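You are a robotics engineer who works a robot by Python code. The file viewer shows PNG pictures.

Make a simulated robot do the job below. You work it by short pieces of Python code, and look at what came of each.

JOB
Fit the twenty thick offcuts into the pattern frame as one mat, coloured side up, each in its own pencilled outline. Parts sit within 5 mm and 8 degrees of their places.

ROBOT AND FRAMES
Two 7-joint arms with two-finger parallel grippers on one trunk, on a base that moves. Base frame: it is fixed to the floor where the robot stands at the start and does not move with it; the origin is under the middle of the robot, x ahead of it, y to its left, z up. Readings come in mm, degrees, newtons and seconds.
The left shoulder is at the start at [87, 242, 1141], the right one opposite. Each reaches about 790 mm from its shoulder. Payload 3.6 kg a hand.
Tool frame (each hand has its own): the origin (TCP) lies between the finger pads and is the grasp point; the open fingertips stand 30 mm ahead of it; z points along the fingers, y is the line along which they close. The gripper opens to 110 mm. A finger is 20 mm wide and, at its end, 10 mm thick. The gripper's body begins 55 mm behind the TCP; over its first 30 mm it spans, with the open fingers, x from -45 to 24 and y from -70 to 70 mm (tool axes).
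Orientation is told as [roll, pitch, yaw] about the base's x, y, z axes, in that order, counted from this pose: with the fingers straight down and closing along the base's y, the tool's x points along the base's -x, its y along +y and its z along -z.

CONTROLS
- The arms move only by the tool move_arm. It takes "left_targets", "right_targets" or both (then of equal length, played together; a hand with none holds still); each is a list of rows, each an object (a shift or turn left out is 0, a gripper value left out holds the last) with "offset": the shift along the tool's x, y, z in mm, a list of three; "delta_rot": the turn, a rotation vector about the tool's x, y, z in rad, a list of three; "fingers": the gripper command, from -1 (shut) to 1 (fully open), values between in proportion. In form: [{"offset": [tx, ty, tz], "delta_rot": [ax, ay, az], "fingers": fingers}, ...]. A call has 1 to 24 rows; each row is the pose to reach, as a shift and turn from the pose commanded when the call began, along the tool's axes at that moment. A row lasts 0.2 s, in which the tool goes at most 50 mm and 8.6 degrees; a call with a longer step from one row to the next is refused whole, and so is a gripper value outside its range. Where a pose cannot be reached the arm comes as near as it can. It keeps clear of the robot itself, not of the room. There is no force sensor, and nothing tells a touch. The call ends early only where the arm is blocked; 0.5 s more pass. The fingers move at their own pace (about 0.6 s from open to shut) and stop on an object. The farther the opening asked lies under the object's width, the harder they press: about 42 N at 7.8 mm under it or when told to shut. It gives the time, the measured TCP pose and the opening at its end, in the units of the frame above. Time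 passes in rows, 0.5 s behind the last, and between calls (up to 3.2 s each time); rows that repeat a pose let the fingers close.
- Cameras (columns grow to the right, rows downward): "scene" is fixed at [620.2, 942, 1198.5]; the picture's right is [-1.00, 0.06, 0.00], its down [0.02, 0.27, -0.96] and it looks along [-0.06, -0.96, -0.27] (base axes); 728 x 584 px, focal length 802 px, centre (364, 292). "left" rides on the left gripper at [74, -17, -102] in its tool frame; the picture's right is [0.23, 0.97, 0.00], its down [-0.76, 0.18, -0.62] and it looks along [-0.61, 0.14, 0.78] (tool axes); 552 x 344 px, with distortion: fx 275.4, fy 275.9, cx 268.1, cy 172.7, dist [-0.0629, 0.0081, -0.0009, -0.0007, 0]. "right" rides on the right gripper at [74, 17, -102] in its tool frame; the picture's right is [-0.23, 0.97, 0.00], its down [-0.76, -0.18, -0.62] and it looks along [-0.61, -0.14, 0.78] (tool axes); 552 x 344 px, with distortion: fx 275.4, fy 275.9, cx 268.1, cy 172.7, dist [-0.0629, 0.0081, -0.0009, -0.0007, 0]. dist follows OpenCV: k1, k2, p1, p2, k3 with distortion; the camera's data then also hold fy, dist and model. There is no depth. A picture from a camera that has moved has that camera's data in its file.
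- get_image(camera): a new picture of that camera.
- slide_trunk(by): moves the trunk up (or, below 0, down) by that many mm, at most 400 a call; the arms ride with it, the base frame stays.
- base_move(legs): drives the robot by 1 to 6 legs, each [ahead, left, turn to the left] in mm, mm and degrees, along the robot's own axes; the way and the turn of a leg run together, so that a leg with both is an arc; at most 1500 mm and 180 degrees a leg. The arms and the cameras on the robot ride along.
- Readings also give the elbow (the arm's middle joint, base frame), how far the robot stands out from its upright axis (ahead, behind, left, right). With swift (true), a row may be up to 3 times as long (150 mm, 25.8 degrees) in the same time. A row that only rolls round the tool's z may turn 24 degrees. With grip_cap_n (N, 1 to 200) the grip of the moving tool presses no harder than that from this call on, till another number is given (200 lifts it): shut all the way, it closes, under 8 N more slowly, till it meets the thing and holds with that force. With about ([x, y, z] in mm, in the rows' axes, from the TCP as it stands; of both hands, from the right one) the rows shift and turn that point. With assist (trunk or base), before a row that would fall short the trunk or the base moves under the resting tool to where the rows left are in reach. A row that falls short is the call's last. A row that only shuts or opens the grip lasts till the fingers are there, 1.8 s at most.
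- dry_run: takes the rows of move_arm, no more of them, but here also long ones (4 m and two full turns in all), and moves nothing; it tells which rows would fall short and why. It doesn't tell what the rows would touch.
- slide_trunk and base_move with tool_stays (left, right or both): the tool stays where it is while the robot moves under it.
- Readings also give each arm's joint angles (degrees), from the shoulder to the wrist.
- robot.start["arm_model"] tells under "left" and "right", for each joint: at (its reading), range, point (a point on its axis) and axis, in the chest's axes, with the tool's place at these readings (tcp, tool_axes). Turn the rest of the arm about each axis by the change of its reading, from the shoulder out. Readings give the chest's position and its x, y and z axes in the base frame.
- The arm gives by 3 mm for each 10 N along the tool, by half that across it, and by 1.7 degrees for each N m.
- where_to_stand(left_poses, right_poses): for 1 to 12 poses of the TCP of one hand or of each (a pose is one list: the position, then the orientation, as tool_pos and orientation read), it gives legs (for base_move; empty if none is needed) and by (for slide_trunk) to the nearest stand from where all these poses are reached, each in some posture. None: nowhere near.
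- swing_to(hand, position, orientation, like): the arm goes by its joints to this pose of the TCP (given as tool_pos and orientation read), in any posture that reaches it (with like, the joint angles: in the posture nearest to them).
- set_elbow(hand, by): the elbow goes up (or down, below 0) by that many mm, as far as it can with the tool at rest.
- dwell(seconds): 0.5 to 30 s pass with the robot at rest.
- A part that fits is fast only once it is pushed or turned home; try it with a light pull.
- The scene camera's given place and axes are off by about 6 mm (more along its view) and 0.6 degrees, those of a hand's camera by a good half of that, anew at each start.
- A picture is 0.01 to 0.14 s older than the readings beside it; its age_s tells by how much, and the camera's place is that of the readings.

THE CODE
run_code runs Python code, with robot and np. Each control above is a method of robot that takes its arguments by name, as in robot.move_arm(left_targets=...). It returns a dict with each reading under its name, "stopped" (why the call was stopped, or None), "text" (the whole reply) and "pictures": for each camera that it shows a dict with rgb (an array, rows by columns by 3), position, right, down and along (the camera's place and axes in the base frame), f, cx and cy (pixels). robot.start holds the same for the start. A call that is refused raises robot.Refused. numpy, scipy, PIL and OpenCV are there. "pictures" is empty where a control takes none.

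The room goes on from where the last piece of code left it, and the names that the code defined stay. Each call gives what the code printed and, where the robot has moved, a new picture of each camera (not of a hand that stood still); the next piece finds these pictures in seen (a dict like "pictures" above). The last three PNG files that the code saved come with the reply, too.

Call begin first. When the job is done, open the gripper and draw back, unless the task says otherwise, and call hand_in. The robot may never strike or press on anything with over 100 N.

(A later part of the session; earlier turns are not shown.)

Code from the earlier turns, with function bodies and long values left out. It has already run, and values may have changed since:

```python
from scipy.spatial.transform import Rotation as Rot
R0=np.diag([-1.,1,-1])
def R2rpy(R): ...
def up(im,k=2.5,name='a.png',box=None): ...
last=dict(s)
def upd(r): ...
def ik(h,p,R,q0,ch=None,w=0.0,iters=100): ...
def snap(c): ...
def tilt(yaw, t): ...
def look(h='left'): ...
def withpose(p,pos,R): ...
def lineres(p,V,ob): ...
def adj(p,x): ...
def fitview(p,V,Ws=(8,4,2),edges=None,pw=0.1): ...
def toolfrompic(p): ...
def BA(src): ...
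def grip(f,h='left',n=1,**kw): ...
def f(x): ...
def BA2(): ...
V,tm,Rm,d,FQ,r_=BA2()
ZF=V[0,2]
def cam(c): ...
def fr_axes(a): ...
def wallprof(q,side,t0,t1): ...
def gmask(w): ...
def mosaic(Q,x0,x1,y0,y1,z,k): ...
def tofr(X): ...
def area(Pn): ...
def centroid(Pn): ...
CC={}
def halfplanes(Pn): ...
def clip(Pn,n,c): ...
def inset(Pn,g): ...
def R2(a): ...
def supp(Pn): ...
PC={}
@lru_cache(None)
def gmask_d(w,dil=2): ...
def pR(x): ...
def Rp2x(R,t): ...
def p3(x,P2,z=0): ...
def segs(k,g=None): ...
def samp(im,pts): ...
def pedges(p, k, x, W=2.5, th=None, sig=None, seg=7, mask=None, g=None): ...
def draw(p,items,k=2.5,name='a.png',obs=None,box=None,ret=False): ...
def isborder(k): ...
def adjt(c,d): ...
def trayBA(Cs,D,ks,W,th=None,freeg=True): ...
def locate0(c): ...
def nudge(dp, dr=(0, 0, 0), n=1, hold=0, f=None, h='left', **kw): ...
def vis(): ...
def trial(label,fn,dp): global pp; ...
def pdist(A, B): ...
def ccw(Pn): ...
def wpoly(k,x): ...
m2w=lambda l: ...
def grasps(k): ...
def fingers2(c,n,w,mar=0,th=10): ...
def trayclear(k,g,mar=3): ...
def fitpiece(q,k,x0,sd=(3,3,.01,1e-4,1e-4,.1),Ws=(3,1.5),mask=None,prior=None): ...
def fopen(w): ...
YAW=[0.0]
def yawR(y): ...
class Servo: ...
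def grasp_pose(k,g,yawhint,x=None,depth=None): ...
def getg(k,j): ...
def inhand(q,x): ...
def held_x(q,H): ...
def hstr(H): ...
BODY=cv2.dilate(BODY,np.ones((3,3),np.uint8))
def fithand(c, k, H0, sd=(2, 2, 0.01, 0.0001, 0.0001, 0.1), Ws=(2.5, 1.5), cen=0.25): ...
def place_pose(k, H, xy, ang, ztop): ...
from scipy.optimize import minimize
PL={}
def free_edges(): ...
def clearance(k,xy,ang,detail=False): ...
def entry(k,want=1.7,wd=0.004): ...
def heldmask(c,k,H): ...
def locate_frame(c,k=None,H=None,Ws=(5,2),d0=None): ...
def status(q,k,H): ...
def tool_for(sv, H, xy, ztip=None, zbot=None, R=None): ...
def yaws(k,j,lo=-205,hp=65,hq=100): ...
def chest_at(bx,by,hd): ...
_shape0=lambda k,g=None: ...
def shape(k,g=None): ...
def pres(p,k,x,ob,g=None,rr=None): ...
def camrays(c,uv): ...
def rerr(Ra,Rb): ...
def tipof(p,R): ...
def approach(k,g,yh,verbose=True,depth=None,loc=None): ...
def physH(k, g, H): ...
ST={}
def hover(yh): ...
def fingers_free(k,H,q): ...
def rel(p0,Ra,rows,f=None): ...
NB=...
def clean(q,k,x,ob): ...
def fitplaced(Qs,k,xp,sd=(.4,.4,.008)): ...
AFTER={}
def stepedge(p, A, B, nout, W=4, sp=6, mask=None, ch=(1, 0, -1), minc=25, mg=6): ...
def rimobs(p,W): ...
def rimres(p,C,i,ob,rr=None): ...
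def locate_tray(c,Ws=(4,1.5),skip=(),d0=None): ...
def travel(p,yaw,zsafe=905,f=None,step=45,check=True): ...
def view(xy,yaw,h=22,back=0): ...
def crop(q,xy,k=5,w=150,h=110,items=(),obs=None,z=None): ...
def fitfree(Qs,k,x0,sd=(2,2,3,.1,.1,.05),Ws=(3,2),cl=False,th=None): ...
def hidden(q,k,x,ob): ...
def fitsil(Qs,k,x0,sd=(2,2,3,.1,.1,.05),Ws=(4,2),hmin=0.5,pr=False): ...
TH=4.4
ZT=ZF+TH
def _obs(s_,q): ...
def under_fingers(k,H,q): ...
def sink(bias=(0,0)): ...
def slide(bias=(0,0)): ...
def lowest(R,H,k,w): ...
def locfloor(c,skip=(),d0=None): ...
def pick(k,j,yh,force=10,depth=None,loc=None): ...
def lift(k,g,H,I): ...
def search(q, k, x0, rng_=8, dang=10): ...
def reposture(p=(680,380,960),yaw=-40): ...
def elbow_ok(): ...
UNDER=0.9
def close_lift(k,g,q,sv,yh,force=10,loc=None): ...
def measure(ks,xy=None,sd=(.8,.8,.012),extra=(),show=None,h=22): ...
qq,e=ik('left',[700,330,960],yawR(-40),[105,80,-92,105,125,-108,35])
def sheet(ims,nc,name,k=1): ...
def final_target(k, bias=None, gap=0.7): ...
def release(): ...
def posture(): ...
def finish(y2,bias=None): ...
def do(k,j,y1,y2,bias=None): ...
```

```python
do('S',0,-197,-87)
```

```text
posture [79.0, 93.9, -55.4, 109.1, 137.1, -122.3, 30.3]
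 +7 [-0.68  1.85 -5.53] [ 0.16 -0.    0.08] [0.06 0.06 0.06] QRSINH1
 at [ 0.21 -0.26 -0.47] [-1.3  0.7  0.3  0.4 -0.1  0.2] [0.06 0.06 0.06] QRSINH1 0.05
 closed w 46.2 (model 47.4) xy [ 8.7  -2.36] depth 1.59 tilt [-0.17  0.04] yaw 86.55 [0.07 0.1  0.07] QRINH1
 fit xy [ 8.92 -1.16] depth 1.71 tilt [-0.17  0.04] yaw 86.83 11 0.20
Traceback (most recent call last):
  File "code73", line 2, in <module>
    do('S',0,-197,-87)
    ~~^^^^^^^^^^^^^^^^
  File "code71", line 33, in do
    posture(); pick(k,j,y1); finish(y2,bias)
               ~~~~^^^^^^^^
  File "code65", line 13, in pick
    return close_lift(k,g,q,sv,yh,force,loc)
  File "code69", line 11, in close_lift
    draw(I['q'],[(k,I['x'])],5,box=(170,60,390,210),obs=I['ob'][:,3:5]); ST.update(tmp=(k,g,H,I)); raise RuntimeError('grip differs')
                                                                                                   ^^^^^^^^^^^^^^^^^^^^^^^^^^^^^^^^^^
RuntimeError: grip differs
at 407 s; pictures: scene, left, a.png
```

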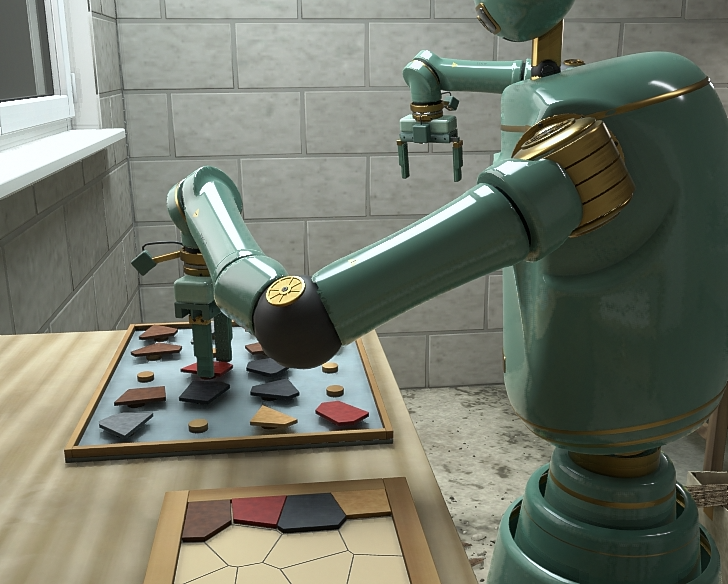

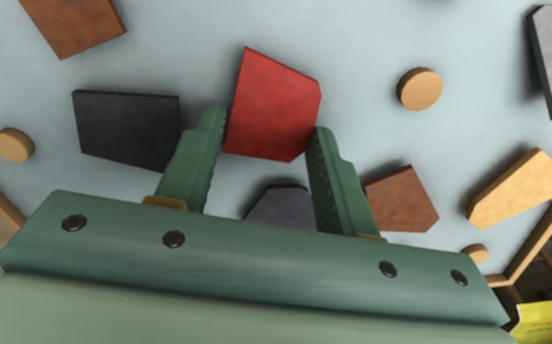

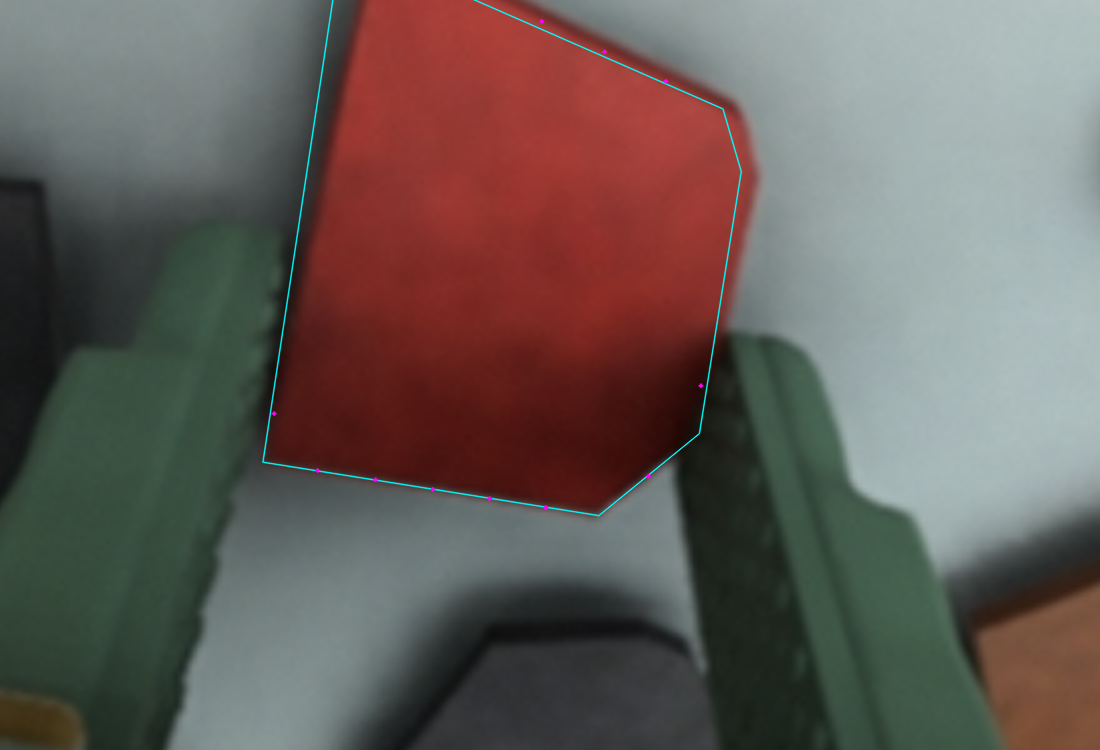

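```python
k='S'; c=look(); q=locate_tray(c,skip=(k,)); x0=PC[k]['x'].copy(); print(x0, last['left_elbow'],last['left_joint angles'])
best=None
for tx,ty in [(0,0),(.1,0),(-.1,0),(0,.1),(0,-.1)]:
    xs=x0+np.r_[0,0,-1 if tx or ty else 0,tx,ty,0]
    x,ob,mad=fitpiece(q,k,xs,sd=(4,4,4,.2,.2,.1),Ws=(6,4,2),mask=BODY); print(np.round(x[:3]-x0[:3],2),np.round(np.degrees(x[3:]-x0[3:]),1),len(ob),'%.2f'%mad)
    if best is None or len(ob)/(mad+.1)>best[0]: best=(len(ob)/(mad+.1),x,ob)
_,x,ob=best; Hh=inhand(q,x); print(hstr(Hh)); print(np.round(np.c_[shape(k),np.zeros(6)]@Hh[0].T+Hh[1],1))
sheet([draw(ST['pre'],[(k,x0)],4,box=(170,30,390,190),ret=True),draw(q,[(k,x)],4,box=(170,30,390,190),obs=ob[:,3:5],ret=True)],2,'a.png')
up(seen['scene']['rgb'],8,'b.png',(160,330,270,410))
```

```text
[ 7.72827653e+02 -5.85181307e+01  8.20123908e+02  9.20390339e-07
  1.87943367e-06  4.34521289e+00] [642.7, 195.1, 961.3] [74.8, 26.4, -58.2, 95.4, 117.3, -138.5, -75.5]
[-0.39 -2.17  0.16] [ 3.9 -0.9 -2.6] 20 0.02
[-0.34 -2.18  0.28] [ 3.9 -1.  -2.6] 20 0.02
[-0.31 -2.2   0.35] [ 3.8 -1.1 -2.5] 19 0.01
[-0.31 -2.19  0.34] [ 3.7 -1.  -2.5] 19 0.01
[-0.37 -2.15  0.21] [ 3.9 -1.  -2.6] 20 0.02
xy [8.98 0.32] depth 1.74 tilt [-4.1  -0.28] yaw 84.07
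[[ 40.6 -19.7  27. ]
 [-17.  -22.2  26.5]
 [-17.6  17.1  29.3]
 [ -4.4  25.6  30. ]
 [ 26.1  21.5  29.9]
 [ 31.9  18.   29.6]]
at 407 s; pictures: a.png, b.png
```

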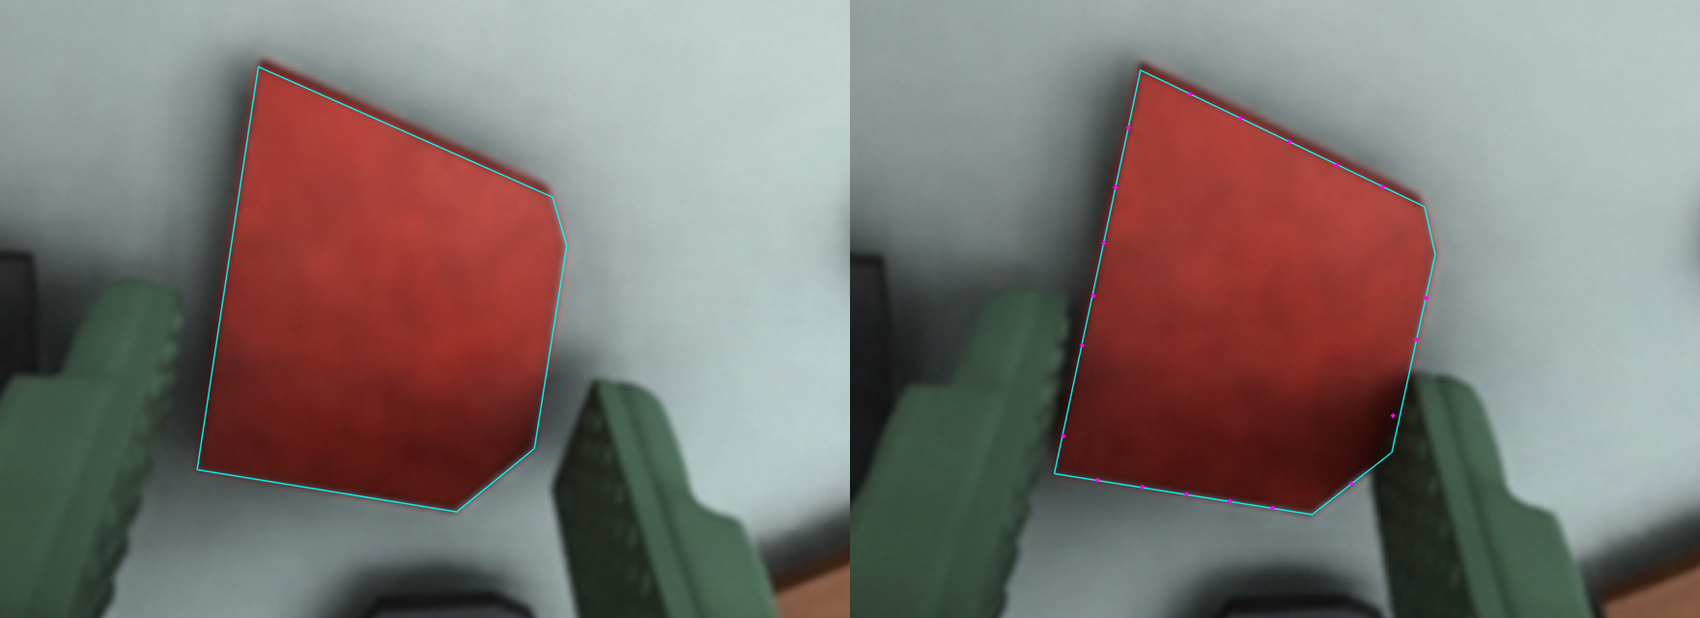

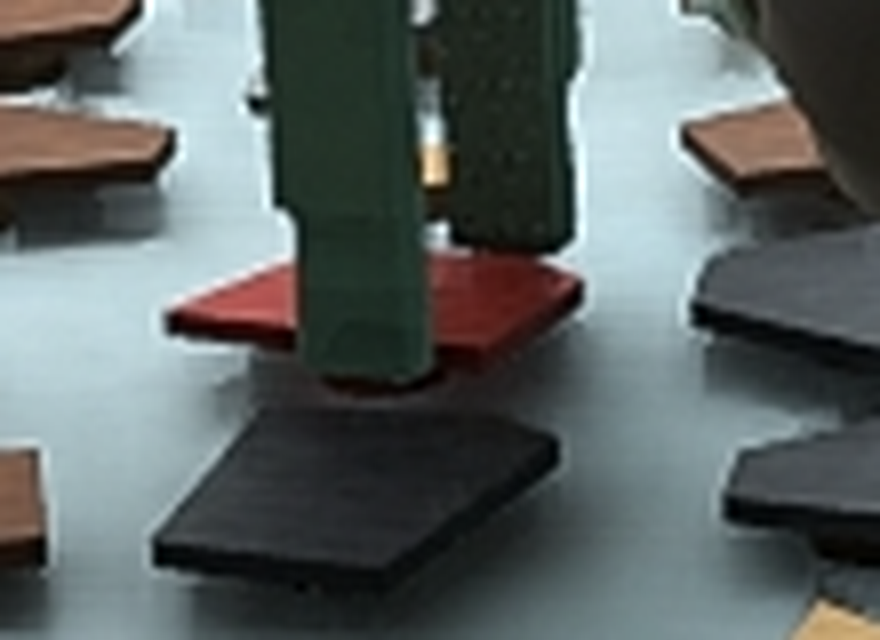

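```python
g=getg(k,0); grip(fopen(g['w']+10),n=3); nudge((0,0,10),n=2,hold=2)
q=locate_tray(look(),skip=(k,)); xs=x.copy(); xs[2:5]=x0[2:5]
xf,ob,mad=fitpiece(q,k,xs,sd=(4,4,4,.2,.2,.1),Ws=(4,2)); print(np.round(xf[:3]-x0[:3],2),np.round(np.degrees(xf[3:]-x0[3:]),1),len(ob),'%.2f'%mad)
xl,ob,mad=fitpiece(q,k,xs,Ws=(4,2)); print(np.round(xl[:3]-x0[:3],2),np.round(np.degrees(xl[3:]-x0[3:]),1),len(ob),'%.2f'%mad)
draw(q,[(k,xl)],4,box=(130,20,430,230),obs=ob[:,3:5])
```

```text
[-0.2  -1.91 -0.27] [ 0.2  0.7 -2.4] 22 0.02
[-0.17 -1.91  0.  ] [ 0.   0.  -2.5] 22 0.05
at 409 s; pictures: scene, left, a.png
```

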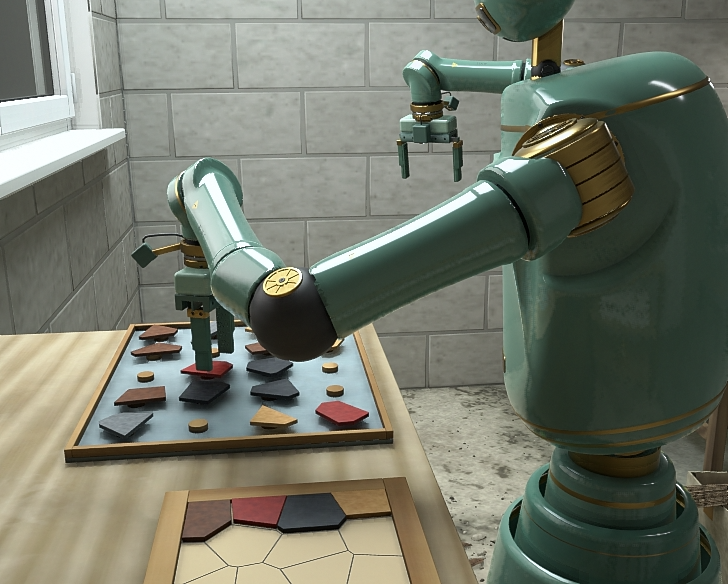

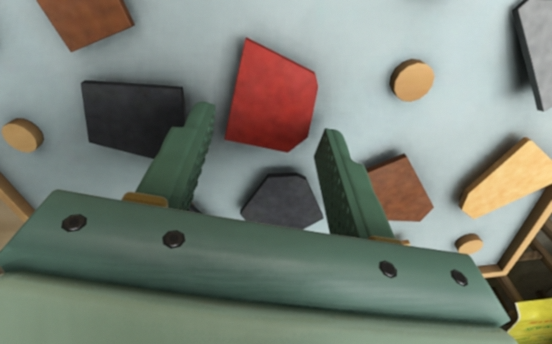

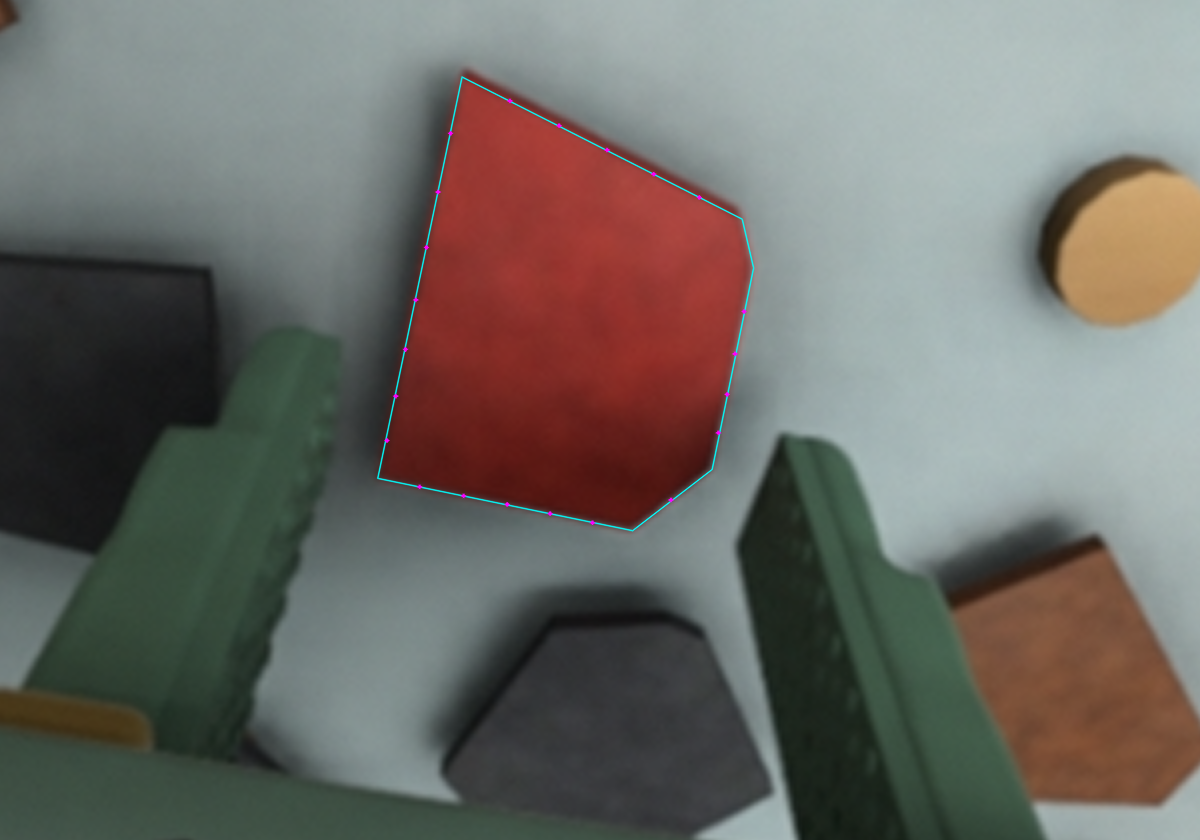

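```python
PC[k]['x']=xl; GD=2.35; DR=(1.6,2.85)
def close_lift(k,g,q,sv,yh,force=10,loc=None):
    loc=loc or locate_tray; ST['pre']=q
    for tr in range(4):
        upd(robot.move_arm(left_targets=[{'fingers':fopen(g['w']+2.6)}]*2+[{'fingers':fopen(g['w']-UNDER)}]*3,grip_cap_n=200)); w=last['left_gripper_width']; c=look(); ST['c1']=c
        q2=loc(c,skip=(k,),d0=q['d']); sv.obs(q2); H0=physH(k,g,inhand(q2,PC[k]['x'])); dep=30-H0[1][2]
        print(' closed w %.1f (model %.1f)'%(w,g['w']),hstr(H0),np.round(q2['sd'],2),q2['ks'])
        H,I=fithand(c,k,H0,sd=(1,.3,.1,1e-4,1e-4,.006)); print(' fit',hstr(H),I['n'],'%.2f'%I['mad'])
        if not(-0.55<w-g['w']<1.0) or I['n']<8 or I['mad']>0.3:
            draw(I['q'],[(k,I['x'])],5,box=(170,40,390,210),obs=I['ob'][:,3:5]); ST.update(tmp=(k,g,H,I)); raise RuntimeError('grip differs')
        if DR[0]<dep<DR[1]: break
        grip(fopen(g['w']+7),n=2); q=loc(look(),skip=(k,)); sv.obs(q)
        x,ob,mad=fitpiece(q,k,PC[k]['x']); assert len(ob)>=8 and mad<0.25,(len(ob),mad); PC[k]['x']=x
        pg,Rg=grasp_pose(k,g,yh); sv.to(tipof(pg,Rg)-sv.R@[0,0,30]); q=loc(look()); sv.obs(q)
    else: raise RuntimeError('depth')
    lift(k,g,H,I)
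nudge((0,0,15),n=2); pick('S',0,-197); finish(-87)
```

```text
+7 [-0.44  0.15 -5.46] [ 0.17  0.07 -0.17] [0.07 0.06 0.06] QRSINH01
 at [ 0.14  0.56 -1.26] [-1.5 -1.1  0.8  0.1  0.4 -0.1] [0.06 0.06 0.06] QRSINH01 0.05
 at [ 0.19 -0.39  0.28] [-0.9  0.  -0.1  0.1  0.5 -0.1] [0.06 0.06 0.06] QRSINH01 0.05
 closed w 47.1 (model 47.4) xy [ 9.12 -2.36] depth 2.34 tilt [-0.07 -0.09] yaw 86.55 [0.07 0.09 0.07] QRINH01
 fit xy [ 9.51 -2.33] depth 2.38 tilt [-0.07 -0.09] yaw 86.23 19 0.03
 lifted w 47.1 xy [ 9.5 -2.3] depth 2.38 tilt [-0.07 -0.09] yaw 86.18 21 0.04
 entry [0.73 3.15] -0.00 {'near': 1.57, 'O': 1.57}
 hand xy [ 9.22 -2.25] depth 2.38 tilt [-0.07 -0.09] yaw 86.31 17 0.07 dx -0.29
  dxy [2.41 2.16] ang -0.02 bottom-top 3.92 tip-top 5.96 tilt [-0.2 -0.1] clr {'near': 3.17, 'T': 3.4, 'O': -0.36} | n 113 mad 0.02 sd [0.06 0.09 0.18]
  dxy [0.6  3.09] ang 0.03 bottom-top 2.51 tip-top 4.54 tilt [-0.1 -0.2] clr {'near': 1.42, 'O': 1.66} | n 113 mad 0.02 sd [0.06 0.09 0.19]
  dxy [0.06 4.21] ang 0.02 bottom-top 1.95 tip-top 3.98 tilt [-0.1 -0.1] clr {'near': 0.96, 'O': 2.65} | n 115 mad 0.02 sd [0.06 0.09 0.18]
  dxy [-0.65  4.19] ang -0.01 bottom-top 0.09 tip-top 2.12 tilt [-0.1 -0.1] clr {'near': 0.25, 'O': 3.28} | n 113 mad 0.02 sd [0.06 0.09 0.18]
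  dxy [-0.1   4.06] ang -0.00 bottom-top 1.16 tip-top 3.20 tilt [-0.1 -0.1] clr {'near': 0.8, 'O': 2.73} | n 115 mad 0.02 sd [0.06 0.09 0.18]
  dxy [-0.18  4.03] ang -0.00 bottom-top 1.12 tip-top 3.16 tilt [-0.1 -0.1] clr {'near': 0.71, 'O': 2.79} | n 115 mad 0.02 sd [0.06 0.09 0.18]
 under fingers {'O', 'rim'}
 in dxy [0.39 2.65] ang 0.01 bottom-top -0.83 tip-top 1.20 tilt [-0.1 -0.1] clr {'near': 1.19, 'O': 1.65} | n 113 mad 0.02 sd [0.06 0.09 0.18]
 in dxy [0.45 2.69] ang 0.01 bottom-top -0.80 tip-top 1.23 tilt [-0.1 -0.1] clr {'near': 1.26, 'O': 1.61} | n 113 mad 0.02 sd [0.06 0.09 0.18]
Traceback (most recent call last):
  File "code76", line 18, in <module>
    nudge((0,0,15),n=2); pick('S',0,-197); finish(-87)
                                           ~~~~~~^^^^^
  File "code71", line 31, in finish
    hover(y2); sink(bias); release(); k=ST['k']; measure([k],sd=(.5,.5,.008),extra=[ST['q']]); print(last['left_joint angles'],last['time_s'])
               ~~~~^^^^^^
  File "code61", line 42, in sink
    else: raise RuntimeError('did not go in')
          ^^^^^^^^^^^^^^^^^^^^^^^^^^^^^^^^^^^
RuntimeError: did not go in
at 426 s; pictures: scene, left, a.png
```

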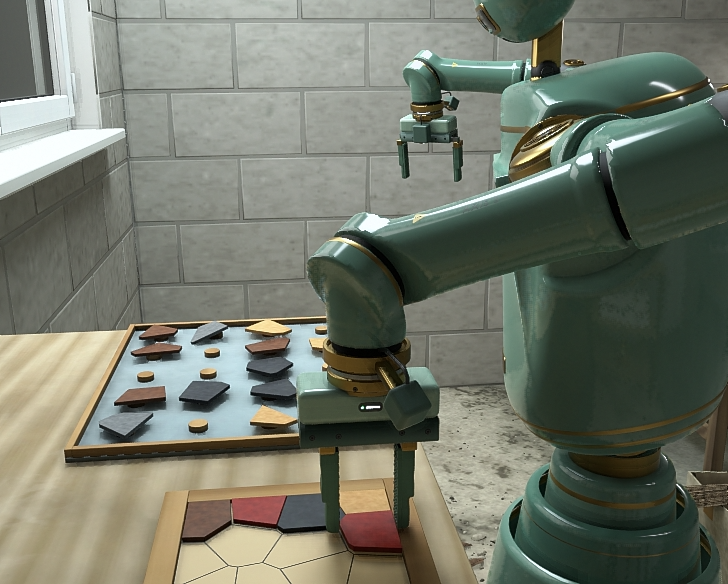

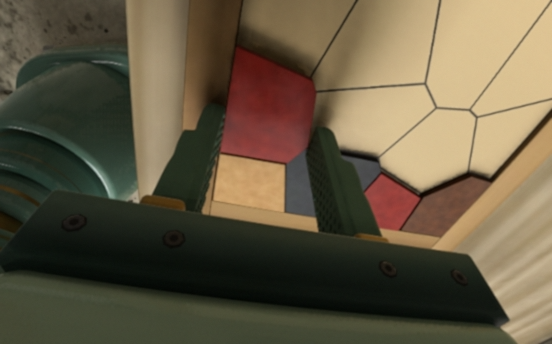

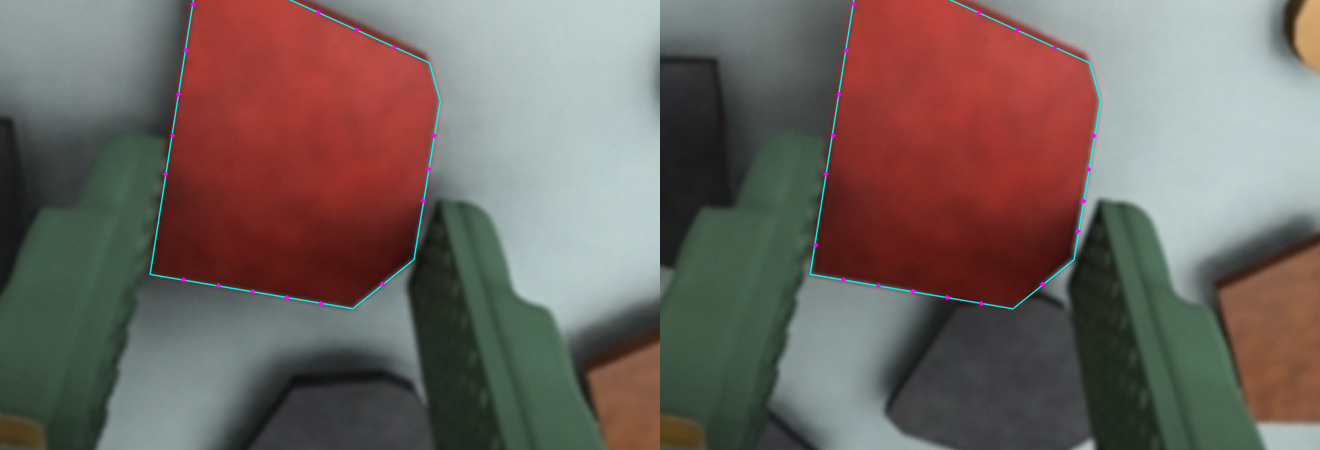

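```python
slide(None); release(); measure(['S'],sd=(.5,.5,.008),extra=[ST['q']])
```

```text
sl dxy [-0.37 -0.78] ang 0.04 bottom-top -1.24 tip-top 0.80 tilt [-0.1 -0.1] clr {'near': 0.21, 'T': 0.7, 'O': 0.75} | n 110 mad 0.02 sd [0.06 0.08 0.18]
 op dxy [-0.09 -0.84] ang 0.02 bottom-top -1.61 tip-top 0.42 tilt [-0.1 -0.1] clr {'near': 0.49, 'T': 0.62, 'O': 0.48} | n 110 mad 0.02 sd [0.06 0.08 0.18]
 meas S [-0.46 -0.45] ang 0.07 chg [-0.22  0.36] [9, 0] 0.02 {'near': 0.13, 'T': 1.03, 'O': 0.97}
at 433 s; pictures: scene, left, a.png
```

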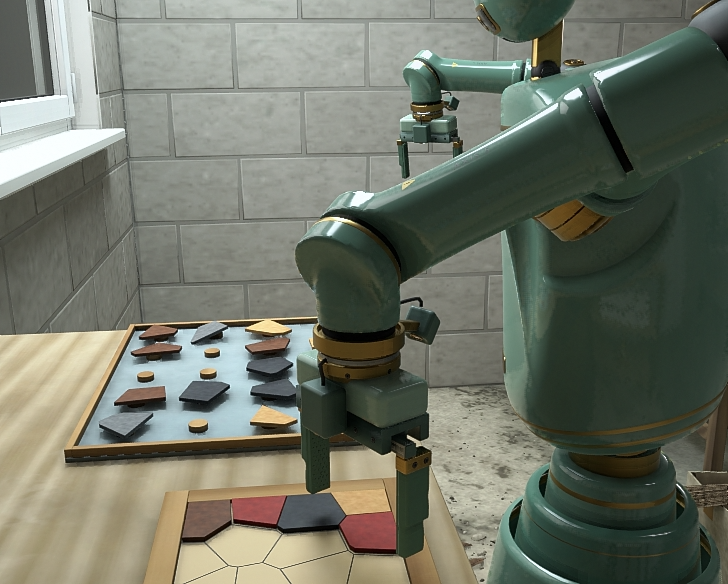

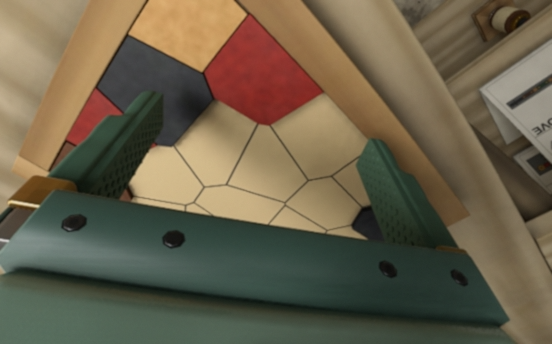

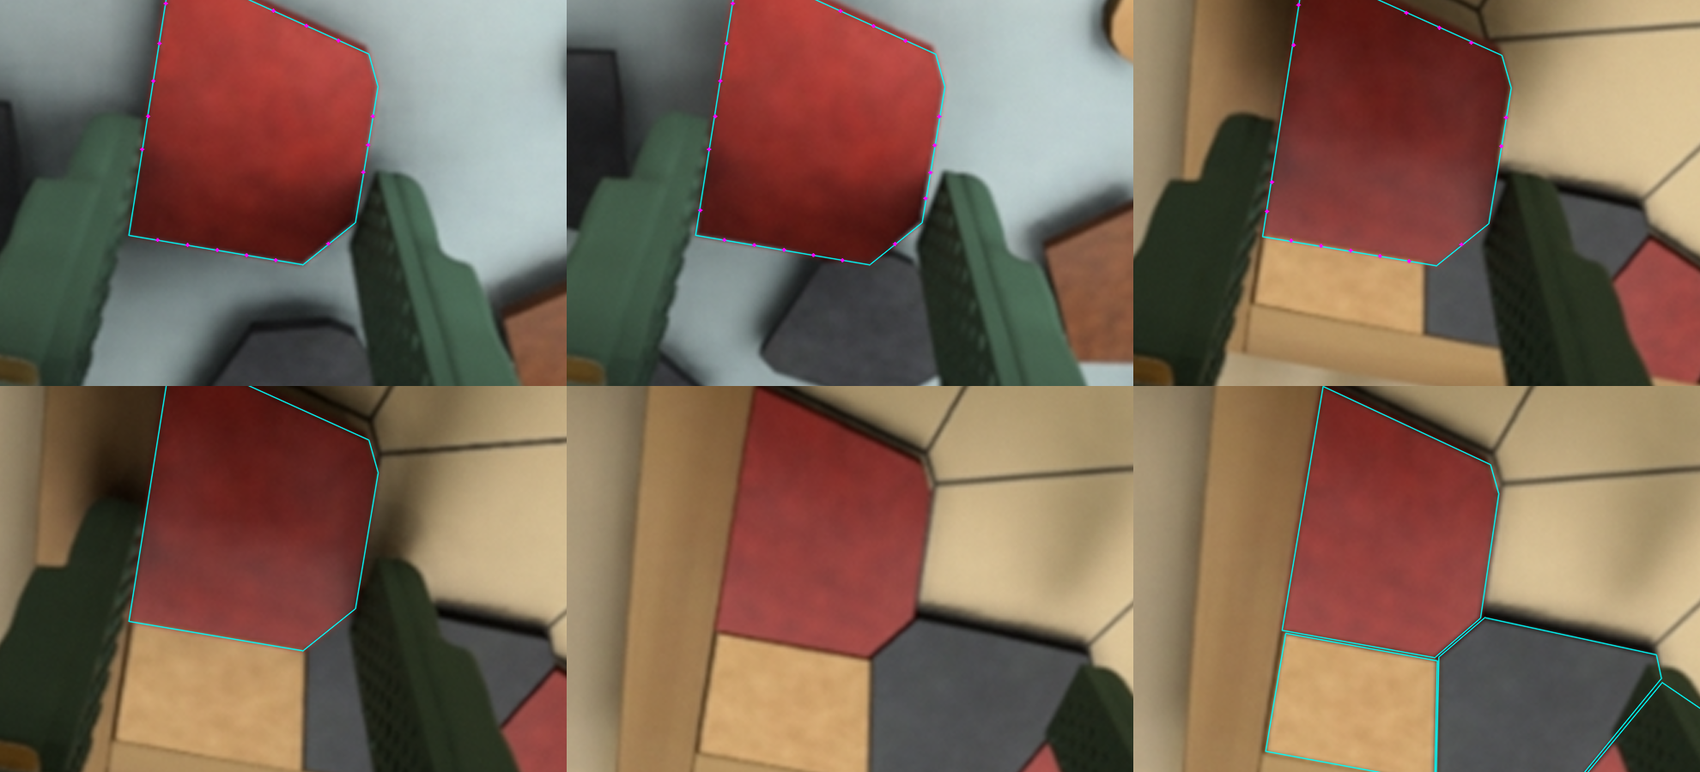

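```python
def expt(p,yaw,seq):
    travel(p,yaw); q=locate_frame(look()); p0=q['vp'].copy(); tot=np.zeros(3); print('start vis-target',np.round(p0-p,1),'read-vis',np.round(q['tp']-q['vp'],1),last['left_joint angles'])
    for dp,n in seq:
        t=last['time_s']; nudge(dp,n=n,hold=1); tot+=dp; q=locate_frame(look())
        print(dp,'vis-C',np.round(q['vp']-p0-tot,2),'read-C',np.round(q['tp']-p0-tot,1),'%.1f'%(last['time_s']-t),last['left_joint angles'][:4],last['chest position'][2])
posture()
expt(np.array([640,420,880.]),-87,[((0,0,-8),1),((0,0,-3),1)]+[((0,0,2),1),((0,0,-2),1)]*6)
travel([760,0,905],-30)
expt(np.array([640,420,880.]),10,[((0,0,-8),1),((0,0,-3),1)]+[((0,0,2),1),((0,0,-2),1)]*6)
```

```text
posture [82.9, 94.1, -57.2, 109.2, 138.9, -124.6, 31.4]
start vis-target [ 1.  -2.5  1.1] read-vis [-0.6  0.7 -1.1] [90.5, 109.6, -82.7, 108.7, 123.2, -99.6, -45.3]
(0, 0, -8) vis-C [ 0.25  1.17 -0.7 ] read-C [-0.4  2.3 -2. ] 0.6 [90.3, 109.3, -84.1, 108.4] 1086.6
(0, 0, -3) vis-C [-0.56  1.06  0.18] read-C [-0.3  2.1 -0.1] 0.5 [90.2, 109.4, -84.5, 108.5] 1086.6
(0, 0, 2) vis-C [ 0.73  0.81 -0.18] read-C [0.1 2.2 0.4] 0.5 [90.1, 109.2, -84.1, 108.4] 1086.6
(0, 0, -2) vis-C [0.77 0.71 0.15] read-C [ 0.6  1.  -0.5] 0.6 [90.1, 109.2, -84.3, 108.4] 1086.6
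(0, 0, 2) vis-C [ 0.32  0.7  -0.  ] read-C [ 0.5  1.4 -0.6] 0.7 [90.0, 109.3, -84.0, 108.5] 1086.6
(0, 0, -2) vis-C [0.67 0.61 0.66] read-C [0.9 1.2 1. ] 0.5 [90.0, 109.2, -84.2, 108.4] 1086.6
(0, 0, 2) vis-C [0.97 0.52 0.28] read-C [ 0.9  1.1 -0.6] 0.5 [89.9, 109.2, -83.9, 108.4] 1086.6
(0, 0, -2) vis-C [0.44 0.52 0.17] read-C [-0.2  1.6 -0.4] 0.6 [89.9, 109.3, -84.2, 108.5] 1086.6
(0, 0, 2) vis-C [ 0.6   0.44 -0.15] read-C [ 0.6  1.5 -0.8] 0.6 [89.8, 109.3, -83.9, 108.5] 1086.6
(0, 0, -2) vis-C [ 0.3   0.42 -0.44] read-C [ 0.4  0.9 -0. ] 0.5 [89.7, 109.3, -84.2, 108.5] 1086.6
(0, 0, 2) vis-C [ 0.39  0.31 -0.69] read-C [ 0.9  0.6 -0.4] 0.5 [89.7, 109.3, -83.9, 108.5] 1086.6
(0, 0, -2) vis-C [ 0.74  0.24 -0.17] read-C [ 0.6  0.9 -1.3] 0.5 [89.6, 109.2, -84.1, 108.5] 1086.6
(0, 0, 2) vis-C [ 1.03  0.17 -0.49] read-C [ 1.1  1.1 -1.9] 0.5 [89.6, 109.2, -83.8, 108.4] 1086.6
(0, 0, -2) vis-C [ 0.08  1.16 -0.73] read-C [-0.   1.4 -0.2] 0.6 [89.5, 109.3, -84.2, 108.4] 1086.6
start vis-target [-2.8 -1.6  3.6] read-vis [-0.5 -0.7  0.9] [97.9, 110.4, -86.9, 109.6, 123.7, -103.7, 53.5]
(0, 0, -8) vis-C [ 0.81  0.11 -0.92] read-C [ 0.6 -0.3 -1.9] 0.7 [97.7, 110.2, -88.4, 109.4] 1086.2
(0, 0, -3) vis-C [ 1.14  0.19 -1.77] read-C [ 1.6  0.5 -2.3] 0.5 [97.6, 110.0, -89.0, 109.2] 1086.2
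(0, 0, 2) vis-C [ 0.78  0.08 -1.17] read-C [ 0.7 -0.6 -1.5] 0.7 [97.5, 110.2, -88.5, 109.4] 1086.2
(0, 0, -2) vis-C [ 0.97 -1.   -1.78] read-C [ 0.4 -1.3 -0.6] 0.5 [97.4, 110.0, -88.9, 109.5] 1086.2
(0, 0, 2) vis-C [ 0.69 -0.06 -1.2 ] read-C [ 0.5 -0.2 -0.9] 0.7 [97.3, 110.2, -88.4, 109.4] 1086.2
(0, 0, -2) vis-C [ 0.94 -0.13 -1.86] read-C [ 1.6  1.2 -3.2] 0.5 [97.2, 110.1, -88.8, 109.3] 1086.2
(0, 0, 2) vis-C [ 0.26 -0.2  -1.6 ] read-C [-0.2  0.4 -2.4] 0.6 [97.2, 110.2, -88.4, 109.5] 1086.2
(0, 0, -2) vis-C [-0.33 -0.24 -1.16] read-C [-1.4  0.4 -2.9] 0.4 [97.1, 110.3, -88.7, 109.6] 1086.2
(0, 0, 2) vis-C [ 0.   -0.39 -0.59] read-C [ 0.4 -0.3  0.3] 0.6 [99.3, 110.4, -89.4, 109.6] 1084.5
(0, 0, -2) vis-C [ 0.52  0.14 -0.52] read-C [-0.1  0.6 -1.2] 0.6 [99.2, 110.2, -89.7, 109.4] 1084.6
(0, 0, 2) vis-C [ 0.84  0.6  -0.56] read-C [ 0.6  0.2 -0.2] 0.6 [99.1, 110.2, -89.3, 109.3] 1084.6
(0, 0, -2) vis-C [0.27 1.44 0.05] read-C [-0.4  2.1 -0.2] 0.5 [99.0, 110.3, -89.6, 109.2] 1084.6
(0, 0, 2) vis-C [ 0.23  1.47 -1.06] read-C [-0.7 -0.7 -1.4] 0.7 [99.0, 110.3, -89.4, 109.3] 1084.6
(0, 0, -2) vis-C [-0.16  0.75 -1.41] read-C [-0.6 -0.6 -1.3] 0.7 [98.9, 110.3, -89.7, 109.4] 1084.6
at 463 s; pictures: scene, left
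```

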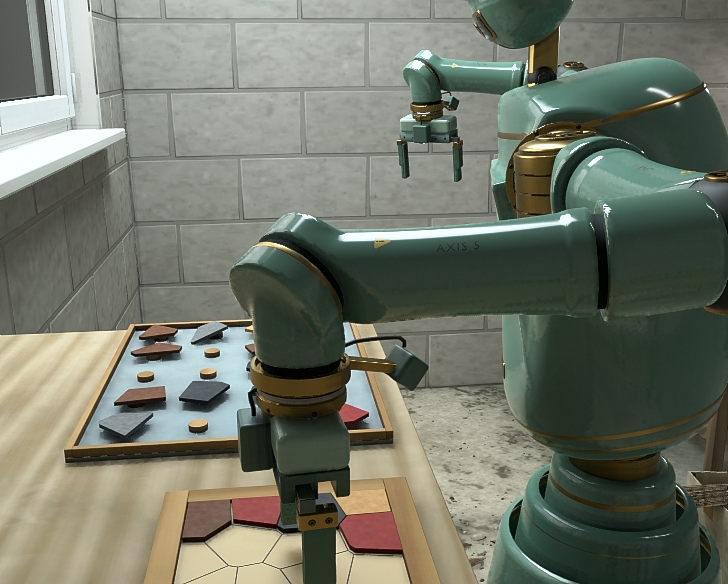

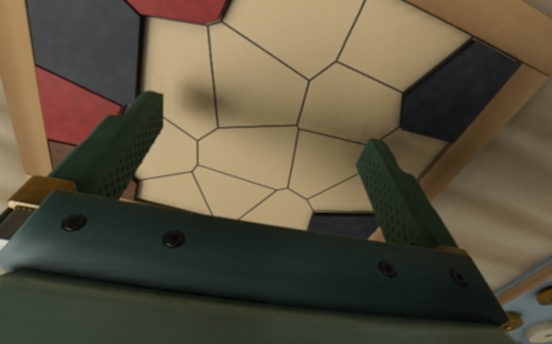

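```python
def _obs(s_,q):
    s_.n+=1; K=max(1/s_.n,0.38); s_.m=q['vp'].copy() if s_.m is None else s_.m+(q['vp']-s_.m)*K; s_.R=q['vR']; s_.v=q['vp'].copy()
Servo.obs=_obs
def hover(yh,nit=3):
    k,H=ST['k'],ST['H']; exy,ea=entry(k); ST['entry']=(exy,ea); print(' entry',np.round(exy-CC[k],2),'%.2f'%np.degrees(ea),clearance(k,exy,ea,True))
    pp,Rp=place_pose(k,H,exy,ea,ZT+TH+20); y=R2rpy(Rp)[2]; y=yh+(y-yh+180)%360-180
    travel(pp,y); nudge((0,0,0),n=2); c=look()
    assert abs(c['w']-ST['g']['w'])<1,c['w']
    H2,I=fithand(c,k,H,sd=(1,.3,.01,1e-4,1e-4,.006)); print(' hand',hstr(H2),I['n'],'%.2f'%I['mad'],'dx %.2f'%(H2[1][0]-H[1][0]))
    ST['ims'].append(draw(I['q'],[(k,I['x'])],3,box=(170,60,390,210),ret=True,obs=I['ob'][:,3:5]))
    assert I['n']<5 or (abs(H2[1][0]-H[1][0])<0.7 and I['mad']<0.35)
    if I['n']>=10: H=ST['H']=(Rot.from_matrix([H[0],H[0],H2[0]]).mean().as_matrix(),(2*H[1]+H2[1])/3)
    q=locate_frame(c,k,H); sv=Servo(); sv.obs(q)
    pe,Re=place_pose(k,H,exy,ea,ZT+TH+6.5); sv.to(pe,Re if np.abs(rerr(Re,q['vR'])).max()>0.3 else None,step=8)
    q=locate_frame(look(),k,H); sv=Servo(); sv.obs(q); print(' ',status(q,k,H))
    hs=[4.6,3.3,2.0][-nit:]
    for i in range(nit+2):
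        Rn=Re if np.abs(rerr(Re,q['vR'])).max()>0.4 else None
        sv.to(tool_for(sv,H,exy,zbot=ZT+hs[min(i,nit-1)],R=Rn),Rn); q=locate_frame(look(),k,H); sv.obs(q); print(' ',status(q,k,H))
        if i>=nit-1 and np.linalg.norm((sv.m-tool_for(sv,H,exy,zbot=ZT+2))[:2])<0.5 and np.abs(rerr(Re,q['vR'])).max()<0.55: break
    ST.update(sv=sv,q=q)
def sink(bias=None):
    k,H,sv,q=ST['k'],ST['H'],ST['sv'],ST['q']; exy,ea=ST['entry']; u=under_fingers(k,H,q)
    zt=ZT+0.45 if u-{'rim'} else (ZT-0.1 if u else ZF+0.8+TH-(30-H[1][2])); ST['zt']=zt; print(' under fingers',u)
    for i in range(3):
        p=tool_for(sv,H,exy,ztip=zt)
        if i: p[2]=min(p[2],sv.m[2]-0.55)
        sv.to(p,step=10); c=look(); q=locate_frame(c,k,H); sv.obs(q); print(' in',status(q,k,H)); ST['q']=q
        H2,I=fithand(c,k,H,sd=(1,.3,.01,1e-4,1e-4,.006)); dx=H2[1][0]-H[1][0]; print('  hand dx %.2f n %d mad %.2f w %.1f'%(dx,I['n'],I['mad'],c['w']))
        if I['n']>=6 and (abs(dx)>0.7 or I['mad']>0.4):
            draw(I['q'],[(k,held_x(withpose(c,R0@tm,R0@Rm)|dict(vp=np.zeros(3),vR=R0),H))],5,box=(170,40,390,210),obs=I['ob'][:,3:5]); raise RuntimeError('moved in hand')
        if held_x(q,H)[2]-TH-ZT<-0.8: break
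    else: raise RuntimeError('did not go in')
    slide(bias)
def slide(bias=None):
    k,H,sv,q,zt=ST['k'],ST['H'],ST['sv'],ST['q'],ST['zt']
    fxy,fa_=final_target(k,bias); print(' final',np.round(fxy-CC[k],2))
    for i in range(5):
        p=tool_for(sv,H,fxy,ztip=zt); d=p-sv.m; tz=tipof(q['vp'],q['vR'])[2]-zt; ins=held_x(q,H)[2]-TH-ZT
        if np.linalg.norm(d[:2])<0.4 and abs(d[2])<0.35 and -0.6<tz and ins<-0.8: break
        if ins>-0.8: p[2]=min(p[2],sv.m[2]-0.45)
        sv.to(p); q=locate_frame(look(),k,H); sv.obs(q); print(' sl',status(q,k,H))
    ST['q']=q; ST['ims'].append(draw(q,[(k,held_x(q,H))],3,box=(170,60,390,210),ret=True))
    assert held_x(q,H)[2]-TH-ZT<-0.7
do('K',4,-178,3)
```

```text
+7 [ 1.42 -0.67 -8.61] [-0.06  0.08  0.04] [0.14 0.08 0.16] NHK01
 at [-1.57 -1.43 -0.01] [-0.3 -0.1  0.7  0.1  0.   0.4] [0.13 0.1  0.16] NHK01 0.04
 at [ 0.66 -0.14 -0.18] [-0.2  0.7  0.4  0.2  0.   0.4] [0.13 0.09 0.15] NHK01 0.04
 closed w 46.3 (model 46.1) xy [-0.81  3.45] depth 2.52 tilt [ 0.04 -0.13] yaw -3.45 [0.2  0.24 0.29] NH01
 fit xy [-0.72  3.28] depth 2.49 tilt [ 0.04 -0.13] yaw -3.29 19 0.14
 lifted w 46.3 xy [-0.83  3.03] depth 2.49 tilt [ 0.04 -0.13] yaw -3.30 14 0.06
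 entry [ 0.98 -0.94] 0.00 {'left': 1.65, 'P': 1.65}
 hand xy [-0.77  3.02] depth 2.49 tilt [ 0.04 -0.13] yaw -3.75 18 0.10 dx 0.00
  dxy [ 2.27 -1.31] ang 0.17 bottom-top 6.20 tip-top 8.12 tilt [-0.1 -0.1] clr {'left': 2.02, 'P': 2.91} | n 159 mad 0.02 sd [0.05 0.05 0.15]
  dxy [ 0.56 -0.31] ang 0.12 bottom-top 5.02 tip-top 6.93 tilt [-0.  -0.1] clr {'left': 0.93, 'P': 1.37} | n 162 mad 0.02 sd [0.05 0.05 0.14]
  dxy [ 0.85 -0.3 ] ang 0.14 bottom-top 4.58 tip-top 6.50 tilt [-0.  -0.1] clr {'left': 0.93, 'P': 1.66} | n 162 mad 0.02 sd [0.05 0.05 0.14]
  dxy [ 0.56 -0.29] ang 0.14 bottom-top 1.68 tip-top 3.59 tilt [-0.  -0.1] clr {'left': 0.9, 'P': 1.38} | n 156 mad 0.02 sd [0.05 0.05 0.15]
 under fingers {'rim'}
 in dxy [ 0.95 -0.24] ang 0.13 bottom-top -1.89 tip-top 0.03 tilt [-0.  -0.1] clr {'left': 0.88, 'P': 1.77} | n 155 mad 0.02 sd [0.05 0.05 0.14]
  hand dx 0.10 n 19 mad 0.09 w 46.3
 final [-0.21  0.35]
 sl dxy [0.21 0.64] ang 0.14 bottom-top -1.14 tip-top 0.77 tilt [-0.1 -0.1] clr {'left': -0.04, 'P': 1.19} | n 156 mad 0.02 sd [0.05 0.05 0.14]
 op dxy [0.46 0.65] ang 0.14 bottom-top -1.41 tip-top 0.50 tilt [-0.  -0.1] clr {'left': -0.04, 'P': 1.43} | n 152 mad 0.02 sd [0.05 0.05 0.13]
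 meas K [0.41 0.38] ang -0.04 chg [ 0.08 -0.26] [7, 2, 5] 0.04 {'left': 0.28, 'P': 1.3}
[110.4, 112.9, -94.7, 97.0, 123.5, -110.4, -93.2] 493.1
at 493 s; pictures: scene, left, a.png
```

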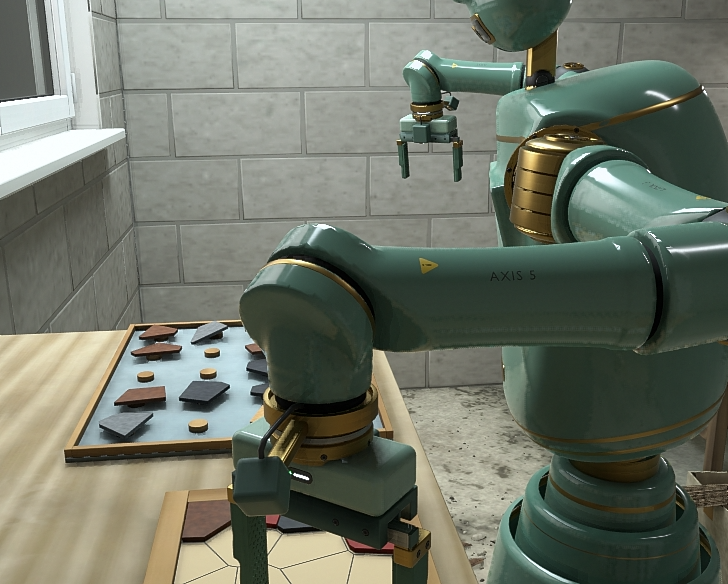

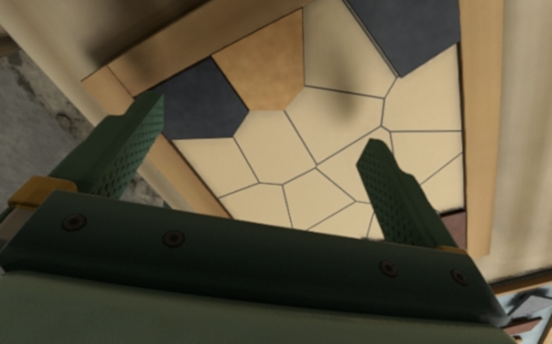

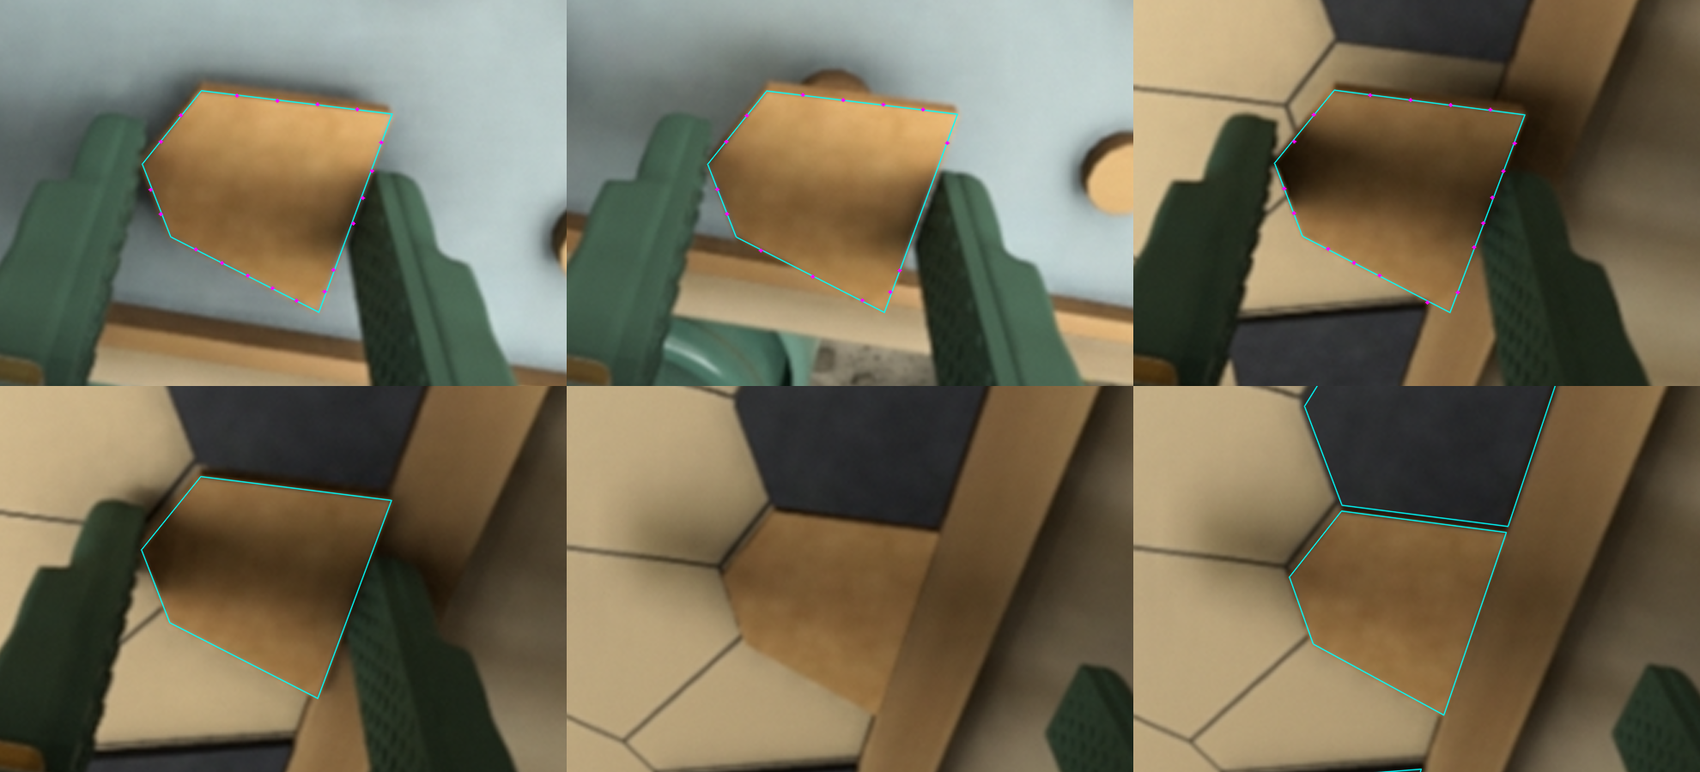

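```python
do('F',3,14,-68)
```

```text
piece moved [ 8.99675466e-01 -8.86909826e-01 -1.64345015e-04 -1.29826247e-06
 -1.18257808e-06 -3.46925070e-02]
 +7 [-1.37  0.4  -7.27] [-0.04 -0.19 -0.15] [0.1  0.06 0.08] BQFC123
 at [ 0.15 -0.01  0.13] [-1.   0.6  0.6 -0.5 -0.8 -0.2] [0.09 0.06 0.08] BQFC12 0.08
 closed w 40.7 (model 40.9) xy [-0.38  5.19] depth 2.50 tilt [-0.25 -0.14] yaw 67.63 [0.11 0.1  0.1 ] BQC12
 fit xy [-0.65  4.87] depth 2.46 tilt [-0.25 -0.14] yaw 67.73 21 0.10
 lifted w 40.7 xy [-0.59  4.92] depth 2.46 tilt [-0.25 -0.14] yaw 67.56 20 0.11
 entry [ 0.29 -1.02] 0.05 {'left': 1.68, 'A': 1.64, 'K': 1.63}
 hand xy [-0.76  5.04] depth 2.46 tilt [-0.25 -0.14] yaw 67.67 22 0.06 dx -0.14
  dxy [ 0.6  -1.36] ang 0.20 bottom-top 7.09 tip-top 9.02 tilt [0.1 0.1] clr {'left': 2.03, 'A': 1.55, 'K': 1.96} | n 83 mad 0.02 sd [0.1  0.11 0.13]
  dxy [-0.36 -1.39] ang 0.22 bottom-top 4.90 tip-top 6.82 tilt [0.2 0.1] clr {'left': 2.0, 'A': 2.47, 'K': 1.03} | n 81 mad 0.02 sd [0.1  0.11 0.12]
  dxy [ 1.18 -0.5 ] ang 0.23 bottom-top 2.52 tip-top 4.45 tilt [0.2 0.1] clr {'left': 1.2, 'A': 0.7, 'K': 2.26} | n 73 mad 0.02 sd [0.1  0.1  0.12]
  dxy [ 0.6  -0.53] ang 0.21 bottom-top 1.91 tip-top 3.83 tilt [0.2 0. ] clr {'left': 1.2, 'A': 1.24, 'K': 1.72} | n 72 mad 0.02 sd [0.1  0.1  0.11]
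 under fingers {'K', 'A'}
 in dxy [ 0.27 -1.53] ang 0.18 bottom-top -2.40 tip-top -0.47 tilt [0.2 0.1] clr {'left': 2.17, 'A': 1.92, 'K': 1.69} | n 64 mad 0.02 sd [0.12 0.1  0.12]
  hand dx -0.20 n 17 mad 0.09 w 40.5
 final [0.25 0.38]
 sl dxy [-0.18 -0.62] ang 0.18 bottom-top -1.82 tip-top 0.10 tilt [0.2 0.1] clr {'left': 1.24, 'A': 1.98, 'K': 1.01} | n 63 mad 0.02 sd [0.12 0.11 0.12]
 sl dxy [0.15 0.47] ang 0.22 bottom-top -1.13 tip-top 0.80 tilt [0.1 0.1] clr {'left': 0.17, 'A': 1.28, 'K': 1.0} | n 63 mad 0.02 sd [0.12 0.11 0.12]
 op dxy [0.55 0.34] ang 0.21 bottom-top -1.52 tip-top 0.40 tilt [0.2 0.1] clr {'left': 0.32, 'A': 0.95, 'K': 1.43} | n 64 mad 0.02 sd [0.12 0.11 0.12]
 meas F [0.36 0.17] ang 0.17 chg [ 0.   -0.24] [7, 1] 0.02 {'left': 0.49, 'A': 1.18, 'K': 1.31}
[110.3, 102.1, -95.0, 88.7, 124.1, -109.6, -61.1] 518.9
at 519 s; pictures: scene, left, a.png
```

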